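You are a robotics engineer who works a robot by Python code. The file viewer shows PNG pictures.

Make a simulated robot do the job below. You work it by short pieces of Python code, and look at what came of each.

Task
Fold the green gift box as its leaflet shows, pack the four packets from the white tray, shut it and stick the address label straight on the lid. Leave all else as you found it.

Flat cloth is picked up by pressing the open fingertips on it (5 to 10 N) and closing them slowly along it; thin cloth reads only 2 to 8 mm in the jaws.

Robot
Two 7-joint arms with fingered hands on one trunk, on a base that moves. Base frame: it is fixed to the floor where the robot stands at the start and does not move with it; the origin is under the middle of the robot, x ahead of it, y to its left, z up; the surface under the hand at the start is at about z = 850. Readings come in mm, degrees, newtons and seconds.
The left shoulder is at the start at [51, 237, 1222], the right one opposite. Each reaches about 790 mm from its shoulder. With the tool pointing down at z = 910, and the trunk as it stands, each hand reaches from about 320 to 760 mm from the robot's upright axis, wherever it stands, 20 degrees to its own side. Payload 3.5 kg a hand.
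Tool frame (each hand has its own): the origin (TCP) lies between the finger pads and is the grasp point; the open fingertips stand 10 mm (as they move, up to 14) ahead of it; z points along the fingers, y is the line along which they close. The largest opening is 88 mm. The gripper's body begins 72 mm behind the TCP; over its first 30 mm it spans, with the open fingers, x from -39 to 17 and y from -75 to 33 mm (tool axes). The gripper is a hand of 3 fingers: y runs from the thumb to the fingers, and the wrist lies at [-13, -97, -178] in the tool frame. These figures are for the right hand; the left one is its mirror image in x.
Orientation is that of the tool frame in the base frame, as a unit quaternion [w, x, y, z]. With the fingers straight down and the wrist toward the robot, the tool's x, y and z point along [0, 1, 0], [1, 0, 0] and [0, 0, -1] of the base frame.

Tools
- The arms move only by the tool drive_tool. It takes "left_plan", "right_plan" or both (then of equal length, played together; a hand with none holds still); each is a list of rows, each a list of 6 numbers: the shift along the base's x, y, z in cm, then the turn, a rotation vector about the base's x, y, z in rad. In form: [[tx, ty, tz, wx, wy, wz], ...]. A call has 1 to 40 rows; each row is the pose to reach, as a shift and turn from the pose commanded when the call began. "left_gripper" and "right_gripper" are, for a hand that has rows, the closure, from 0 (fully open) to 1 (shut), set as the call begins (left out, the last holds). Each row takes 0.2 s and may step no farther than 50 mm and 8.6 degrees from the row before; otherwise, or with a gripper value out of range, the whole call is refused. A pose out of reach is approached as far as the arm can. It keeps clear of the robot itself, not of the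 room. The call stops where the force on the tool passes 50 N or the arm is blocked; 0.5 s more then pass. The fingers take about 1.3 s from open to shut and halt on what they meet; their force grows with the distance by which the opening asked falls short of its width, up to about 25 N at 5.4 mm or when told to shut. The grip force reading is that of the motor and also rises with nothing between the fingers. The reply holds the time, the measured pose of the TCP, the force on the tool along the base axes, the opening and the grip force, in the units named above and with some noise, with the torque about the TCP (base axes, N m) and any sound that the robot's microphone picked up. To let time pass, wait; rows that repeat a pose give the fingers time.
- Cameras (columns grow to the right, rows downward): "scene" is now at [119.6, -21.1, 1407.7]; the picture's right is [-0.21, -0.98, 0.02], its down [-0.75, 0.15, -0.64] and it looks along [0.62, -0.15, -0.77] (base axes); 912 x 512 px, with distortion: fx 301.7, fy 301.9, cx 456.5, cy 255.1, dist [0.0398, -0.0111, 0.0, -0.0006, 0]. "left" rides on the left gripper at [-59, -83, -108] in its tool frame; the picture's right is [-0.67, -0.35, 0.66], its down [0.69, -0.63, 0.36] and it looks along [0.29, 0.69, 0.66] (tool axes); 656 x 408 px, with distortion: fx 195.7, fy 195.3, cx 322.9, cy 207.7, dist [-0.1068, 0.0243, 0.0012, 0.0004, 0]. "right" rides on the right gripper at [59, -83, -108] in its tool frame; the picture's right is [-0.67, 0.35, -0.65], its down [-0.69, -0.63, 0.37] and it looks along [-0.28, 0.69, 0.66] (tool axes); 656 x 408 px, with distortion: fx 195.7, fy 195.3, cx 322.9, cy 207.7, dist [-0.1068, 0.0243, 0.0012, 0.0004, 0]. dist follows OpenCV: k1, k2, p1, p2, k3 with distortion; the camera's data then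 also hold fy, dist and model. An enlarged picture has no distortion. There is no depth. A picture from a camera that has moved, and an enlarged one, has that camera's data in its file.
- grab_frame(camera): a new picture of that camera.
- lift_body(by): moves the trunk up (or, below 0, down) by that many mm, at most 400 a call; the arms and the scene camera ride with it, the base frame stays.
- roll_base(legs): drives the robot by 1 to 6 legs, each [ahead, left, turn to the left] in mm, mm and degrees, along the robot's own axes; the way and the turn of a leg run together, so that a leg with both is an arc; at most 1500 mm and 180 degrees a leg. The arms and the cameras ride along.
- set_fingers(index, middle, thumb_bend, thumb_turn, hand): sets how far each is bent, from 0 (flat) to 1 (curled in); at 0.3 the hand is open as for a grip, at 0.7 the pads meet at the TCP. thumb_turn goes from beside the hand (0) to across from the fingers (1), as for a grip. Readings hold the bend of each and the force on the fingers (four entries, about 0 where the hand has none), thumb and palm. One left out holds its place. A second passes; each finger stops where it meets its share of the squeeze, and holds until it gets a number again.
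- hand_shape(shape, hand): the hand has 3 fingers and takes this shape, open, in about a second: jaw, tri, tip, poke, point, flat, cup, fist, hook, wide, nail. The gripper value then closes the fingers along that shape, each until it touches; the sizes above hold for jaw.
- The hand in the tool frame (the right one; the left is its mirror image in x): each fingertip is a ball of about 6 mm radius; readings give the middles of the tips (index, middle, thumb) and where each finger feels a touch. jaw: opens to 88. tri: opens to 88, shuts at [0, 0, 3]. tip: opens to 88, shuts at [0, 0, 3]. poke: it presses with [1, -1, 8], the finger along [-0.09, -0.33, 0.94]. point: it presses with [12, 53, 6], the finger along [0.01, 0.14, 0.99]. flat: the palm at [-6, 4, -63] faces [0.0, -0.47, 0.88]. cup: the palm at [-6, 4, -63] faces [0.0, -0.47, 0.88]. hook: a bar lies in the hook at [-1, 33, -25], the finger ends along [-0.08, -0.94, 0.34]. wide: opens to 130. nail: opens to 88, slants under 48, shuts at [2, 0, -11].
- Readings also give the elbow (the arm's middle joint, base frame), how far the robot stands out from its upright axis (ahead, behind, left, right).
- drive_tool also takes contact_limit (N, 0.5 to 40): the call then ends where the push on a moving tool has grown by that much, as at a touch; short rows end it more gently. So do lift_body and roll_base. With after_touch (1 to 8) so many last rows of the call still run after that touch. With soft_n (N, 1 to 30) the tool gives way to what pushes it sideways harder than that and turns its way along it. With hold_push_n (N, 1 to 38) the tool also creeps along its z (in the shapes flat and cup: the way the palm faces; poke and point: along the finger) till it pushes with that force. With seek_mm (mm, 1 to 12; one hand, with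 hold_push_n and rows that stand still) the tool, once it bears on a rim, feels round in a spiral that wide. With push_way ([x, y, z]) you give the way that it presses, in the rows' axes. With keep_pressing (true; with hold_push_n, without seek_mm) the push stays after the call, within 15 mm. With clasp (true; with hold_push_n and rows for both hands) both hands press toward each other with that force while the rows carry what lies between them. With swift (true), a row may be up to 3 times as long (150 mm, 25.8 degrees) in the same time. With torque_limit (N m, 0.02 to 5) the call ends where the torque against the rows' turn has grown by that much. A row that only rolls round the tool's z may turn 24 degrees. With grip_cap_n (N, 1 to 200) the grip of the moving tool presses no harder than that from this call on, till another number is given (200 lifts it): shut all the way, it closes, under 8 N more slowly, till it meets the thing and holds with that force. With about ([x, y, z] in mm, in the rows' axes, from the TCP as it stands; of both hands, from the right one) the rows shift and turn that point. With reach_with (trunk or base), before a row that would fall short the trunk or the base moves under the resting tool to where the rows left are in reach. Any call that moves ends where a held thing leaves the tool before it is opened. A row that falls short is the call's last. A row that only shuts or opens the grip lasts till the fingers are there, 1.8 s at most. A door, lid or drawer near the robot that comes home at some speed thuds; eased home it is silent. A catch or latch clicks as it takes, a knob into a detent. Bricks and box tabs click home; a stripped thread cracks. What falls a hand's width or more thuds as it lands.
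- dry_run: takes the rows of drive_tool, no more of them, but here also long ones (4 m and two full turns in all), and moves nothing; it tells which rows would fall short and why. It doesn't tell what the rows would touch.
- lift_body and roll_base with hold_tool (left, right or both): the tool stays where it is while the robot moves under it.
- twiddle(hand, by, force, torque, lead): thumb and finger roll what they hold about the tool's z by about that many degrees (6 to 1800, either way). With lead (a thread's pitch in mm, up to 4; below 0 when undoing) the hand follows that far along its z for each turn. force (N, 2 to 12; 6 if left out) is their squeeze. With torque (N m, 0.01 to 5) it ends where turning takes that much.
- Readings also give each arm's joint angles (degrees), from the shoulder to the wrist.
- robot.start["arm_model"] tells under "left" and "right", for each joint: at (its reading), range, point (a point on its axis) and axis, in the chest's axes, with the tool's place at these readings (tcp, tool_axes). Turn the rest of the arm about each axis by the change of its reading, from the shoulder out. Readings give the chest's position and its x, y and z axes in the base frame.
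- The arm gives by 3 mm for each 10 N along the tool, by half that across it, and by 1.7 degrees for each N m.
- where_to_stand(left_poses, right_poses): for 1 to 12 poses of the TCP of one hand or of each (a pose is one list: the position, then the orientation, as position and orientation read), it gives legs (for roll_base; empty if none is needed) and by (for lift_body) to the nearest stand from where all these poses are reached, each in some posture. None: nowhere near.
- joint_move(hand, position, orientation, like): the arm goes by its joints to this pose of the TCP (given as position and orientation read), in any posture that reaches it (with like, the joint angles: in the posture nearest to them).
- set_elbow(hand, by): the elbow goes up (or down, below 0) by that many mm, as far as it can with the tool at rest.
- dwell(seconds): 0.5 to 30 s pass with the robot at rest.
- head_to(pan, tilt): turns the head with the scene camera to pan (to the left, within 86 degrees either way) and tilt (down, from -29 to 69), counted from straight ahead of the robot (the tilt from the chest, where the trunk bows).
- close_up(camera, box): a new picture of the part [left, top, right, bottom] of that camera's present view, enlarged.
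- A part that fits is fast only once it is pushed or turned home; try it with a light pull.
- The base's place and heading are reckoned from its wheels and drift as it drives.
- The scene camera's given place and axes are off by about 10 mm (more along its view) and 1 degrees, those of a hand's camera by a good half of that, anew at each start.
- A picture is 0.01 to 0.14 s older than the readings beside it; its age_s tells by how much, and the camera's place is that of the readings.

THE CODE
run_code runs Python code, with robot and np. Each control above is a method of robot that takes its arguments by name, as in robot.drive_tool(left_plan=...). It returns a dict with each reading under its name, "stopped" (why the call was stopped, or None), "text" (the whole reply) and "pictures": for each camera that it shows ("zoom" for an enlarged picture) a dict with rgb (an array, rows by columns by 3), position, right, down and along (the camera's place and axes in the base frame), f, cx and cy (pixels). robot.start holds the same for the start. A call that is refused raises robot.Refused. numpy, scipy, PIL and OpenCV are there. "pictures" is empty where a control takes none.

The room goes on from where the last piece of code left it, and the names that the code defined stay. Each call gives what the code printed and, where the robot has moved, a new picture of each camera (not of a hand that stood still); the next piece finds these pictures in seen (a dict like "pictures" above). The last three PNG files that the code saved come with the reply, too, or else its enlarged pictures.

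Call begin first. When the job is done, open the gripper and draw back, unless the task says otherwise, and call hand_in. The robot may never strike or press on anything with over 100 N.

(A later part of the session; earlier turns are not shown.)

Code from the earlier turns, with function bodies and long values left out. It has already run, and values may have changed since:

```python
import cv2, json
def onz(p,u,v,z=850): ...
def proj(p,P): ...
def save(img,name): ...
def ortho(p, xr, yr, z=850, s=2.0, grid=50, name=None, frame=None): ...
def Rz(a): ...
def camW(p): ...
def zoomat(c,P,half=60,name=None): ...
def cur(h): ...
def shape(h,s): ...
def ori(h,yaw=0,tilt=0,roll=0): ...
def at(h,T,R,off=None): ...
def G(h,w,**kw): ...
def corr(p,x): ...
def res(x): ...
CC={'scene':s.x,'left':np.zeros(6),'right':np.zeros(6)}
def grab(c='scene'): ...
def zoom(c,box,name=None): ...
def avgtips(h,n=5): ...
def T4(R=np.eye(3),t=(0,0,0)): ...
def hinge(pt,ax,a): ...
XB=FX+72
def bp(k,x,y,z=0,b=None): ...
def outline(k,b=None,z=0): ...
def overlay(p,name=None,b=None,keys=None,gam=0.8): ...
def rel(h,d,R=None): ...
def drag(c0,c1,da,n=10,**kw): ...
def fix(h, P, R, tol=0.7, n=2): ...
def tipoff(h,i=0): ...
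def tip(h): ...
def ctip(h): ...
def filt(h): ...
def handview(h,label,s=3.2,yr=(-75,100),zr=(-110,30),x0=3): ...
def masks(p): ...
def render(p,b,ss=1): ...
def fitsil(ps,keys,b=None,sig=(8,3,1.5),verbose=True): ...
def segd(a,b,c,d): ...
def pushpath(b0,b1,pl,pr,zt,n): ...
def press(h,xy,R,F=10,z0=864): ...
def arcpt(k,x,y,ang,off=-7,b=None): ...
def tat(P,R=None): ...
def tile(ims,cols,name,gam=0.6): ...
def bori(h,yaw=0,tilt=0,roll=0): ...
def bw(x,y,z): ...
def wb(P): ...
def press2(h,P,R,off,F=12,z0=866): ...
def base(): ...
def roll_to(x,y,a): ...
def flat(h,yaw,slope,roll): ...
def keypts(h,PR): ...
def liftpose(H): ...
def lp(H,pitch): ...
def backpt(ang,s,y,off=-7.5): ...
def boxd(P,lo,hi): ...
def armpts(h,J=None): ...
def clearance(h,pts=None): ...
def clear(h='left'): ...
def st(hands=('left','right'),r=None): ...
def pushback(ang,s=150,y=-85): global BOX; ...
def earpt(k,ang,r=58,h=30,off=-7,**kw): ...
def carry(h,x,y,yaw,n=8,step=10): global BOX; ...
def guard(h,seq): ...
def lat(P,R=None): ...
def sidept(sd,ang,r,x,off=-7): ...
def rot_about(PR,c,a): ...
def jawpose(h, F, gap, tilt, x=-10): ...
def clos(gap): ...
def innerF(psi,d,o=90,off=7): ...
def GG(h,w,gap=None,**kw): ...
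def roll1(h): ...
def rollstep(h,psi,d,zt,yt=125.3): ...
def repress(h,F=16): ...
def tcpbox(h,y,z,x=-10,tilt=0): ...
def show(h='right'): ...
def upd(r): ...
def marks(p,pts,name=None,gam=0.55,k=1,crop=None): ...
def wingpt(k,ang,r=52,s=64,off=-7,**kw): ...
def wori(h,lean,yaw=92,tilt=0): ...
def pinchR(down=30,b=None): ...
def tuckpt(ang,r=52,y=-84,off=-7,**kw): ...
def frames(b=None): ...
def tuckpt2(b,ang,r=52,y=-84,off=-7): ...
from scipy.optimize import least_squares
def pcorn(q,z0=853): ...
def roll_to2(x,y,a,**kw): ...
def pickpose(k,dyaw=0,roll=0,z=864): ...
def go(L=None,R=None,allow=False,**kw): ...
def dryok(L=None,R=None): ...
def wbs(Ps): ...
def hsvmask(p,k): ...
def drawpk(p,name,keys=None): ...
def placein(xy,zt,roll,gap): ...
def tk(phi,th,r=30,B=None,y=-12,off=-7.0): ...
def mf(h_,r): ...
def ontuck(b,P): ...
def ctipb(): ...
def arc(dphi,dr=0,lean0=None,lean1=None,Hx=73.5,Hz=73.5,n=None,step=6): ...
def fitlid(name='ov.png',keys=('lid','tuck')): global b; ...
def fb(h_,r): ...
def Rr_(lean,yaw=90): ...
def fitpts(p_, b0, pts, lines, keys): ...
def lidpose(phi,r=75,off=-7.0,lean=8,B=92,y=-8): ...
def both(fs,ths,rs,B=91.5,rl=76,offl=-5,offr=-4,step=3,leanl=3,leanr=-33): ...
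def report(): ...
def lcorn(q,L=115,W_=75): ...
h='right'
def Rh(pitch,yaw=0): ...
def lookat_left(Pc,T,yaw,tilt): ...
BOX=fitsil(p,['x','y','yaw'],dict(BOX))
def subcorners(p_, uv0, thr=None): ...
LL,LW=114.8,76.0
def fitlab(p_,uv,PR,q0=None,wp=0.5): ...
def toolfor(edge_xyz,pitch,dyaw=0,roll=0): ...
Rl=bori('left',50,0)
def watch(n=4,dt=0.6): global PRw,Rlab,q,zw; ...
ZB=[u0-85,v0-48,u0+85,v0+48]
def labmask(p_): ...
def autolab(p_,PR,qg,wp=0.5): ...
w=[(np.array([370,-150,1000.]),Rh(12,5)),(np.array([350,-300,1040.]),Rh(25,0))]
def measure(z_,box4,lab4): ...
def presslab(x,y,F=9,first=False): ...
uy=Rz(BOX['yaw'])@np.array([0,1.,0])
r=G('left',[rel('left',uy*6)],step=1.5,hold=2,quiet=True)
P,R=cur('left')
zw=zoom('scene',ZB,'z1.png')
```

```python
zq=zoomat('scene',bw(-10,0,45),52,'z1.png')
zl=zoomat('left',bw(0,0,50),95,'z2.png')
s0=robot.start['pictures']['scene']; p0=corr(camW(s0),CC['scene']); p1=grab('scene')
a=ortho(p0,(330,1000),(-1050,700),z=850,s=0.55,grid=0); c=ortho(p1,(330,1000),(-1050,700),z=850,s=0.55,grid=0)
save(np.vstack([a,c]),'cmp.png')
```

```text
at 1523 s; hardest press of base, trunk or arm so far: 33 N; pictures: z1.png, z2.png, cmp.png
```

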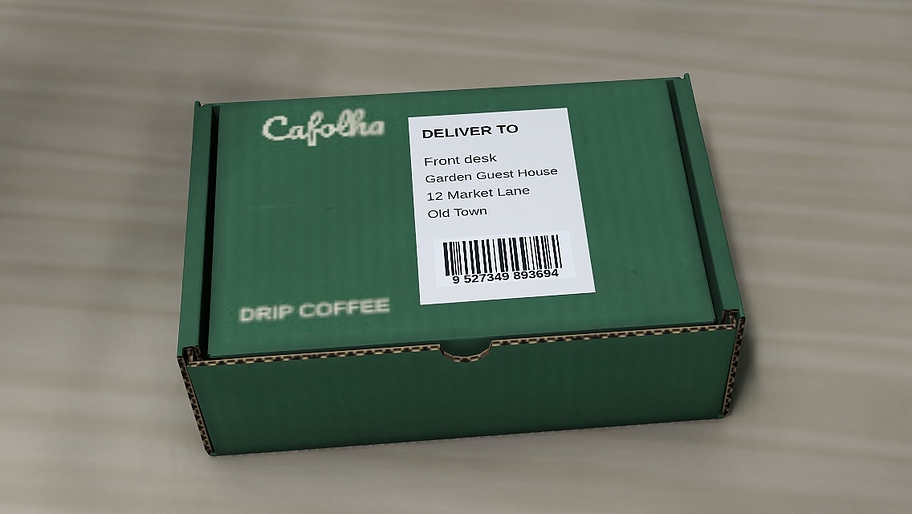

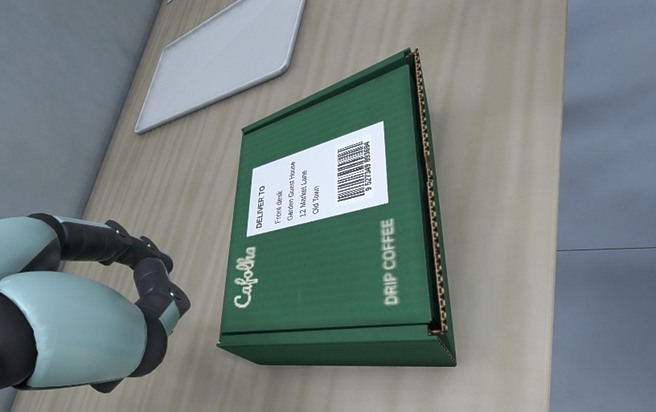

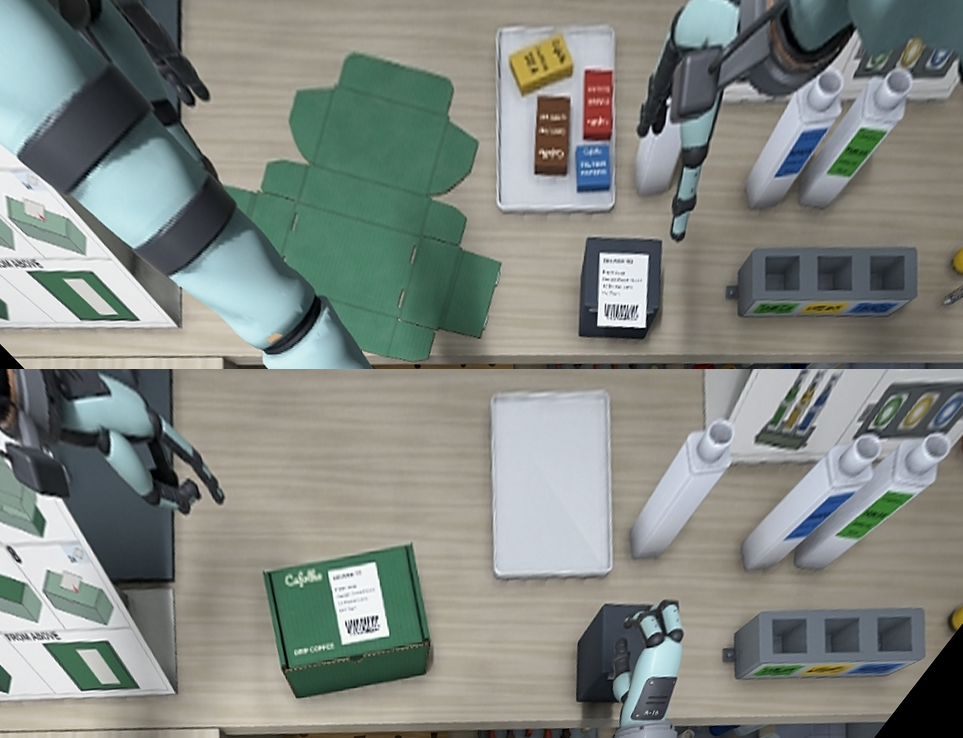

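```python
bb=dict(BOX); bb.update(lid=89,tuck=88,B=91.5,F=86)
bb=fitpts(zq,bb,[('F',-77.5,115.5,-1,214,456),('F',-77.5,-115.5,-1,722,418),('F',-150,115.5,0,186,364),('F',-150,-115.5,0,739,325),('lid',XB,107.5,-1,219,104),('lid',XB,-107.5,-1,667,80)],[],['x','y','yaw','F'])
q_,_=None,None
s=least_squares(lambda q:(proj(zq,lcorn(q,LL,75.5))-np.array([(408,117),(568,108),(595,291),(421,305)])).ravel(),[500,38,924,10.8,0,0]); print('label',np.round(s.x,1),np.round(s.fun,1))
shape('left','jaw')
go(L=[(np.array([330,190,1130.]),ori('left',50,5))],R=[(np.array([300,-300,1070.]),Rh(25,0))],lg=0.0,rg=0.0,quiet=True); st()
r=upd(robot.dwell(seconds=10)); zq2=zoomat('scene',bw(-10,0,45),52,'z1.png')
print([l for l in r['text'].split('\n') if 'sound' in l or 'hardest' in l or 'grip_width' in l])
```

```text
{'x': 498.0, 'y': 57.3, 'yaw': 10.8, 'F': 86.8} [ 3.1  0.5 -3.6  1.2  2.5 -0.2 -2.1  0.8  2.1  0.2 -2.3 -0.5]
label [499.5  37.9 926.8  10.9  -0.9  -0.5] [ 0.8  0.5 -0.9 -0.6  0.6  0.6 -0.5 -0.6]
left jaw [[-5.3, 49.2, 2.2], [9.0, 41.7, 3.5], [-1.3, -44.5, 3.2]] [0.31, 0.37, 0.33, 0.96]
  >> right hand out of reach, approached as far as the arm can: row 4 (row 4: joint 4 at its end (1 is at the shoulder); short by 12.0 mm and 0.0 degrees)
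L P [ 350.9  196.4 1119.6] F [-0.5 -0.1  0. ] ff [0.0, 0.0, 0.0, 0.0, 0.0] J [62, 77, -41, 116, 115, -72, 21] el [82, 476, 1229] ltable 305
R P [ 320.5 -299.8 1058.2] F [-0.3  0.6  0.4] ff [0.1, 0.0, 0.0, 0.1, 0.0] J [-24, 27, -2, 144, 126, 28, -121] el [-144, -409, 970] table 254
   ['right hand out of reach, approached as far as the arm can: row 4 (row 4: joint 4 at its end (1 is at the shoulder); short by 12.0 mm and 0.0 degrees)']
Traceback (most recent call last):
  File "code195", line 6, in <module>
    go(L=[(np.array([330,190,1130.]),ori('left',50,5))],R=[(np.array([300,-300,1070.]),Rh(25,0))],lg=0.0,rg=0.0,quiet=True); st()
    ~~^^^^^^^^^^^^^^^^^^^^^^^^^^^^^^^^^^^^^^^^^^^^^^^^^^^^^^^^^^^^^^^^^^^^^^^^^^^^^^^^^^^^^^^^^^^^^^^^^^^^^^^^^^^^^^^^^^^^^
  File "code132", line 5, in go
    if not allow and 'out of reach' in r['text']: raise RuntimeError('out of reach')
                                                  ^^^^^^^^^^^^^^^^^^^^^^^^^^^^^^^^^^
RuntimeError: out of reach
at 1526 s; hardest press of base, trunk or arm so far: 33 N; pictures: scene, right, left
```

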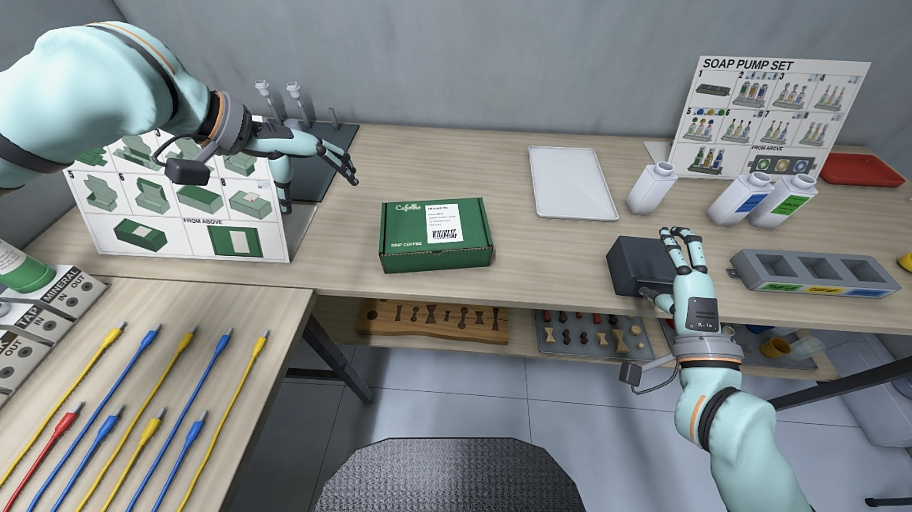

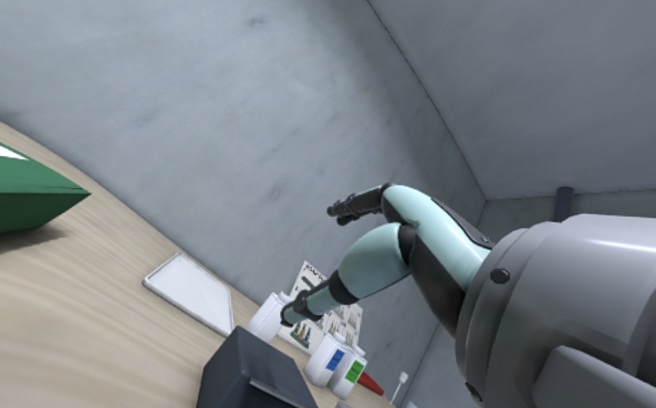

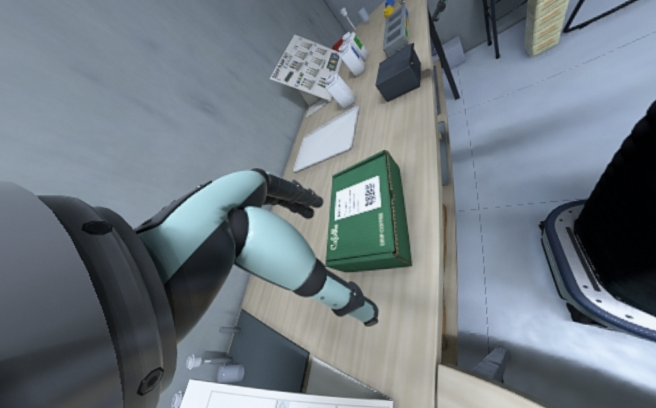

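```python
zq1=zoomat('scene',bw(-10,0,45),52)
r=upd(robot.dwell(seconds=15)); zq2=zoomat('scene',bw(-10,0,45),52,'z1.png')
print([l for l in r['text'].split('\n') if 'sound' in l or 'hardest' in l or 'grip_width' in l]); st()
d=np.abs(cv2.GaussianBlur(zq1['rgb'],(0,0),1.5).astype(int)-cv2.GaussianBlur(zq2['rgb'],(0,0),1.5).astype(int)).max(2); print(d.max(),(d>25).sum())
```

```text
['left_grip_width: 84.0', 'right_grip_width: 82.0', 'hardest press of base, trunk or arm so far: 33 N']
L P [ 351.1  196.7 1119.5] F [-0.1  0.1  0. ] ff [0.0, 0.0, 0.1, 0.0, 0.0] J [62, 77, -41, 116, 115, -72, 21] el [82, 476, 1229] ltable 305
R P [ 320.5 -299.5 1058.2] F [-0.  0.  0.] ff [0.0, 0.0, 0.1, 0.1, 0.1] J [-24, 27, -2, 144, 126, 28, -121] el [-144, -409, 970] table 254
18 0
at 1541 s; hardest press of base, trunk or arm so far: 33 N; pictures: scene, z1.png
```

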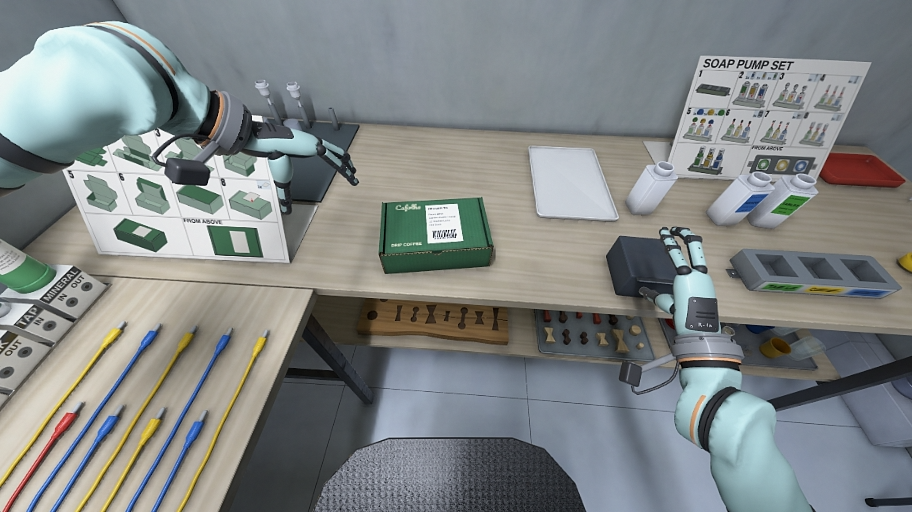

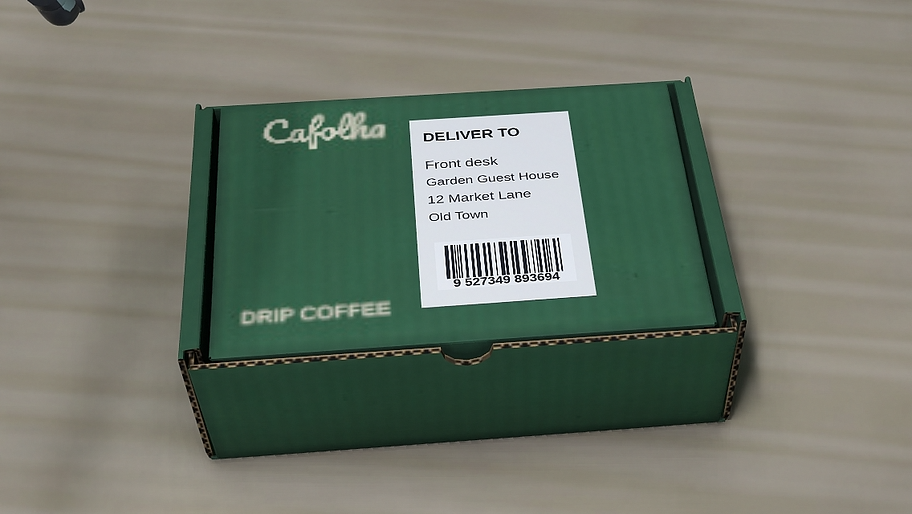

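Request:
hand_in()

```text
Handed in.
```

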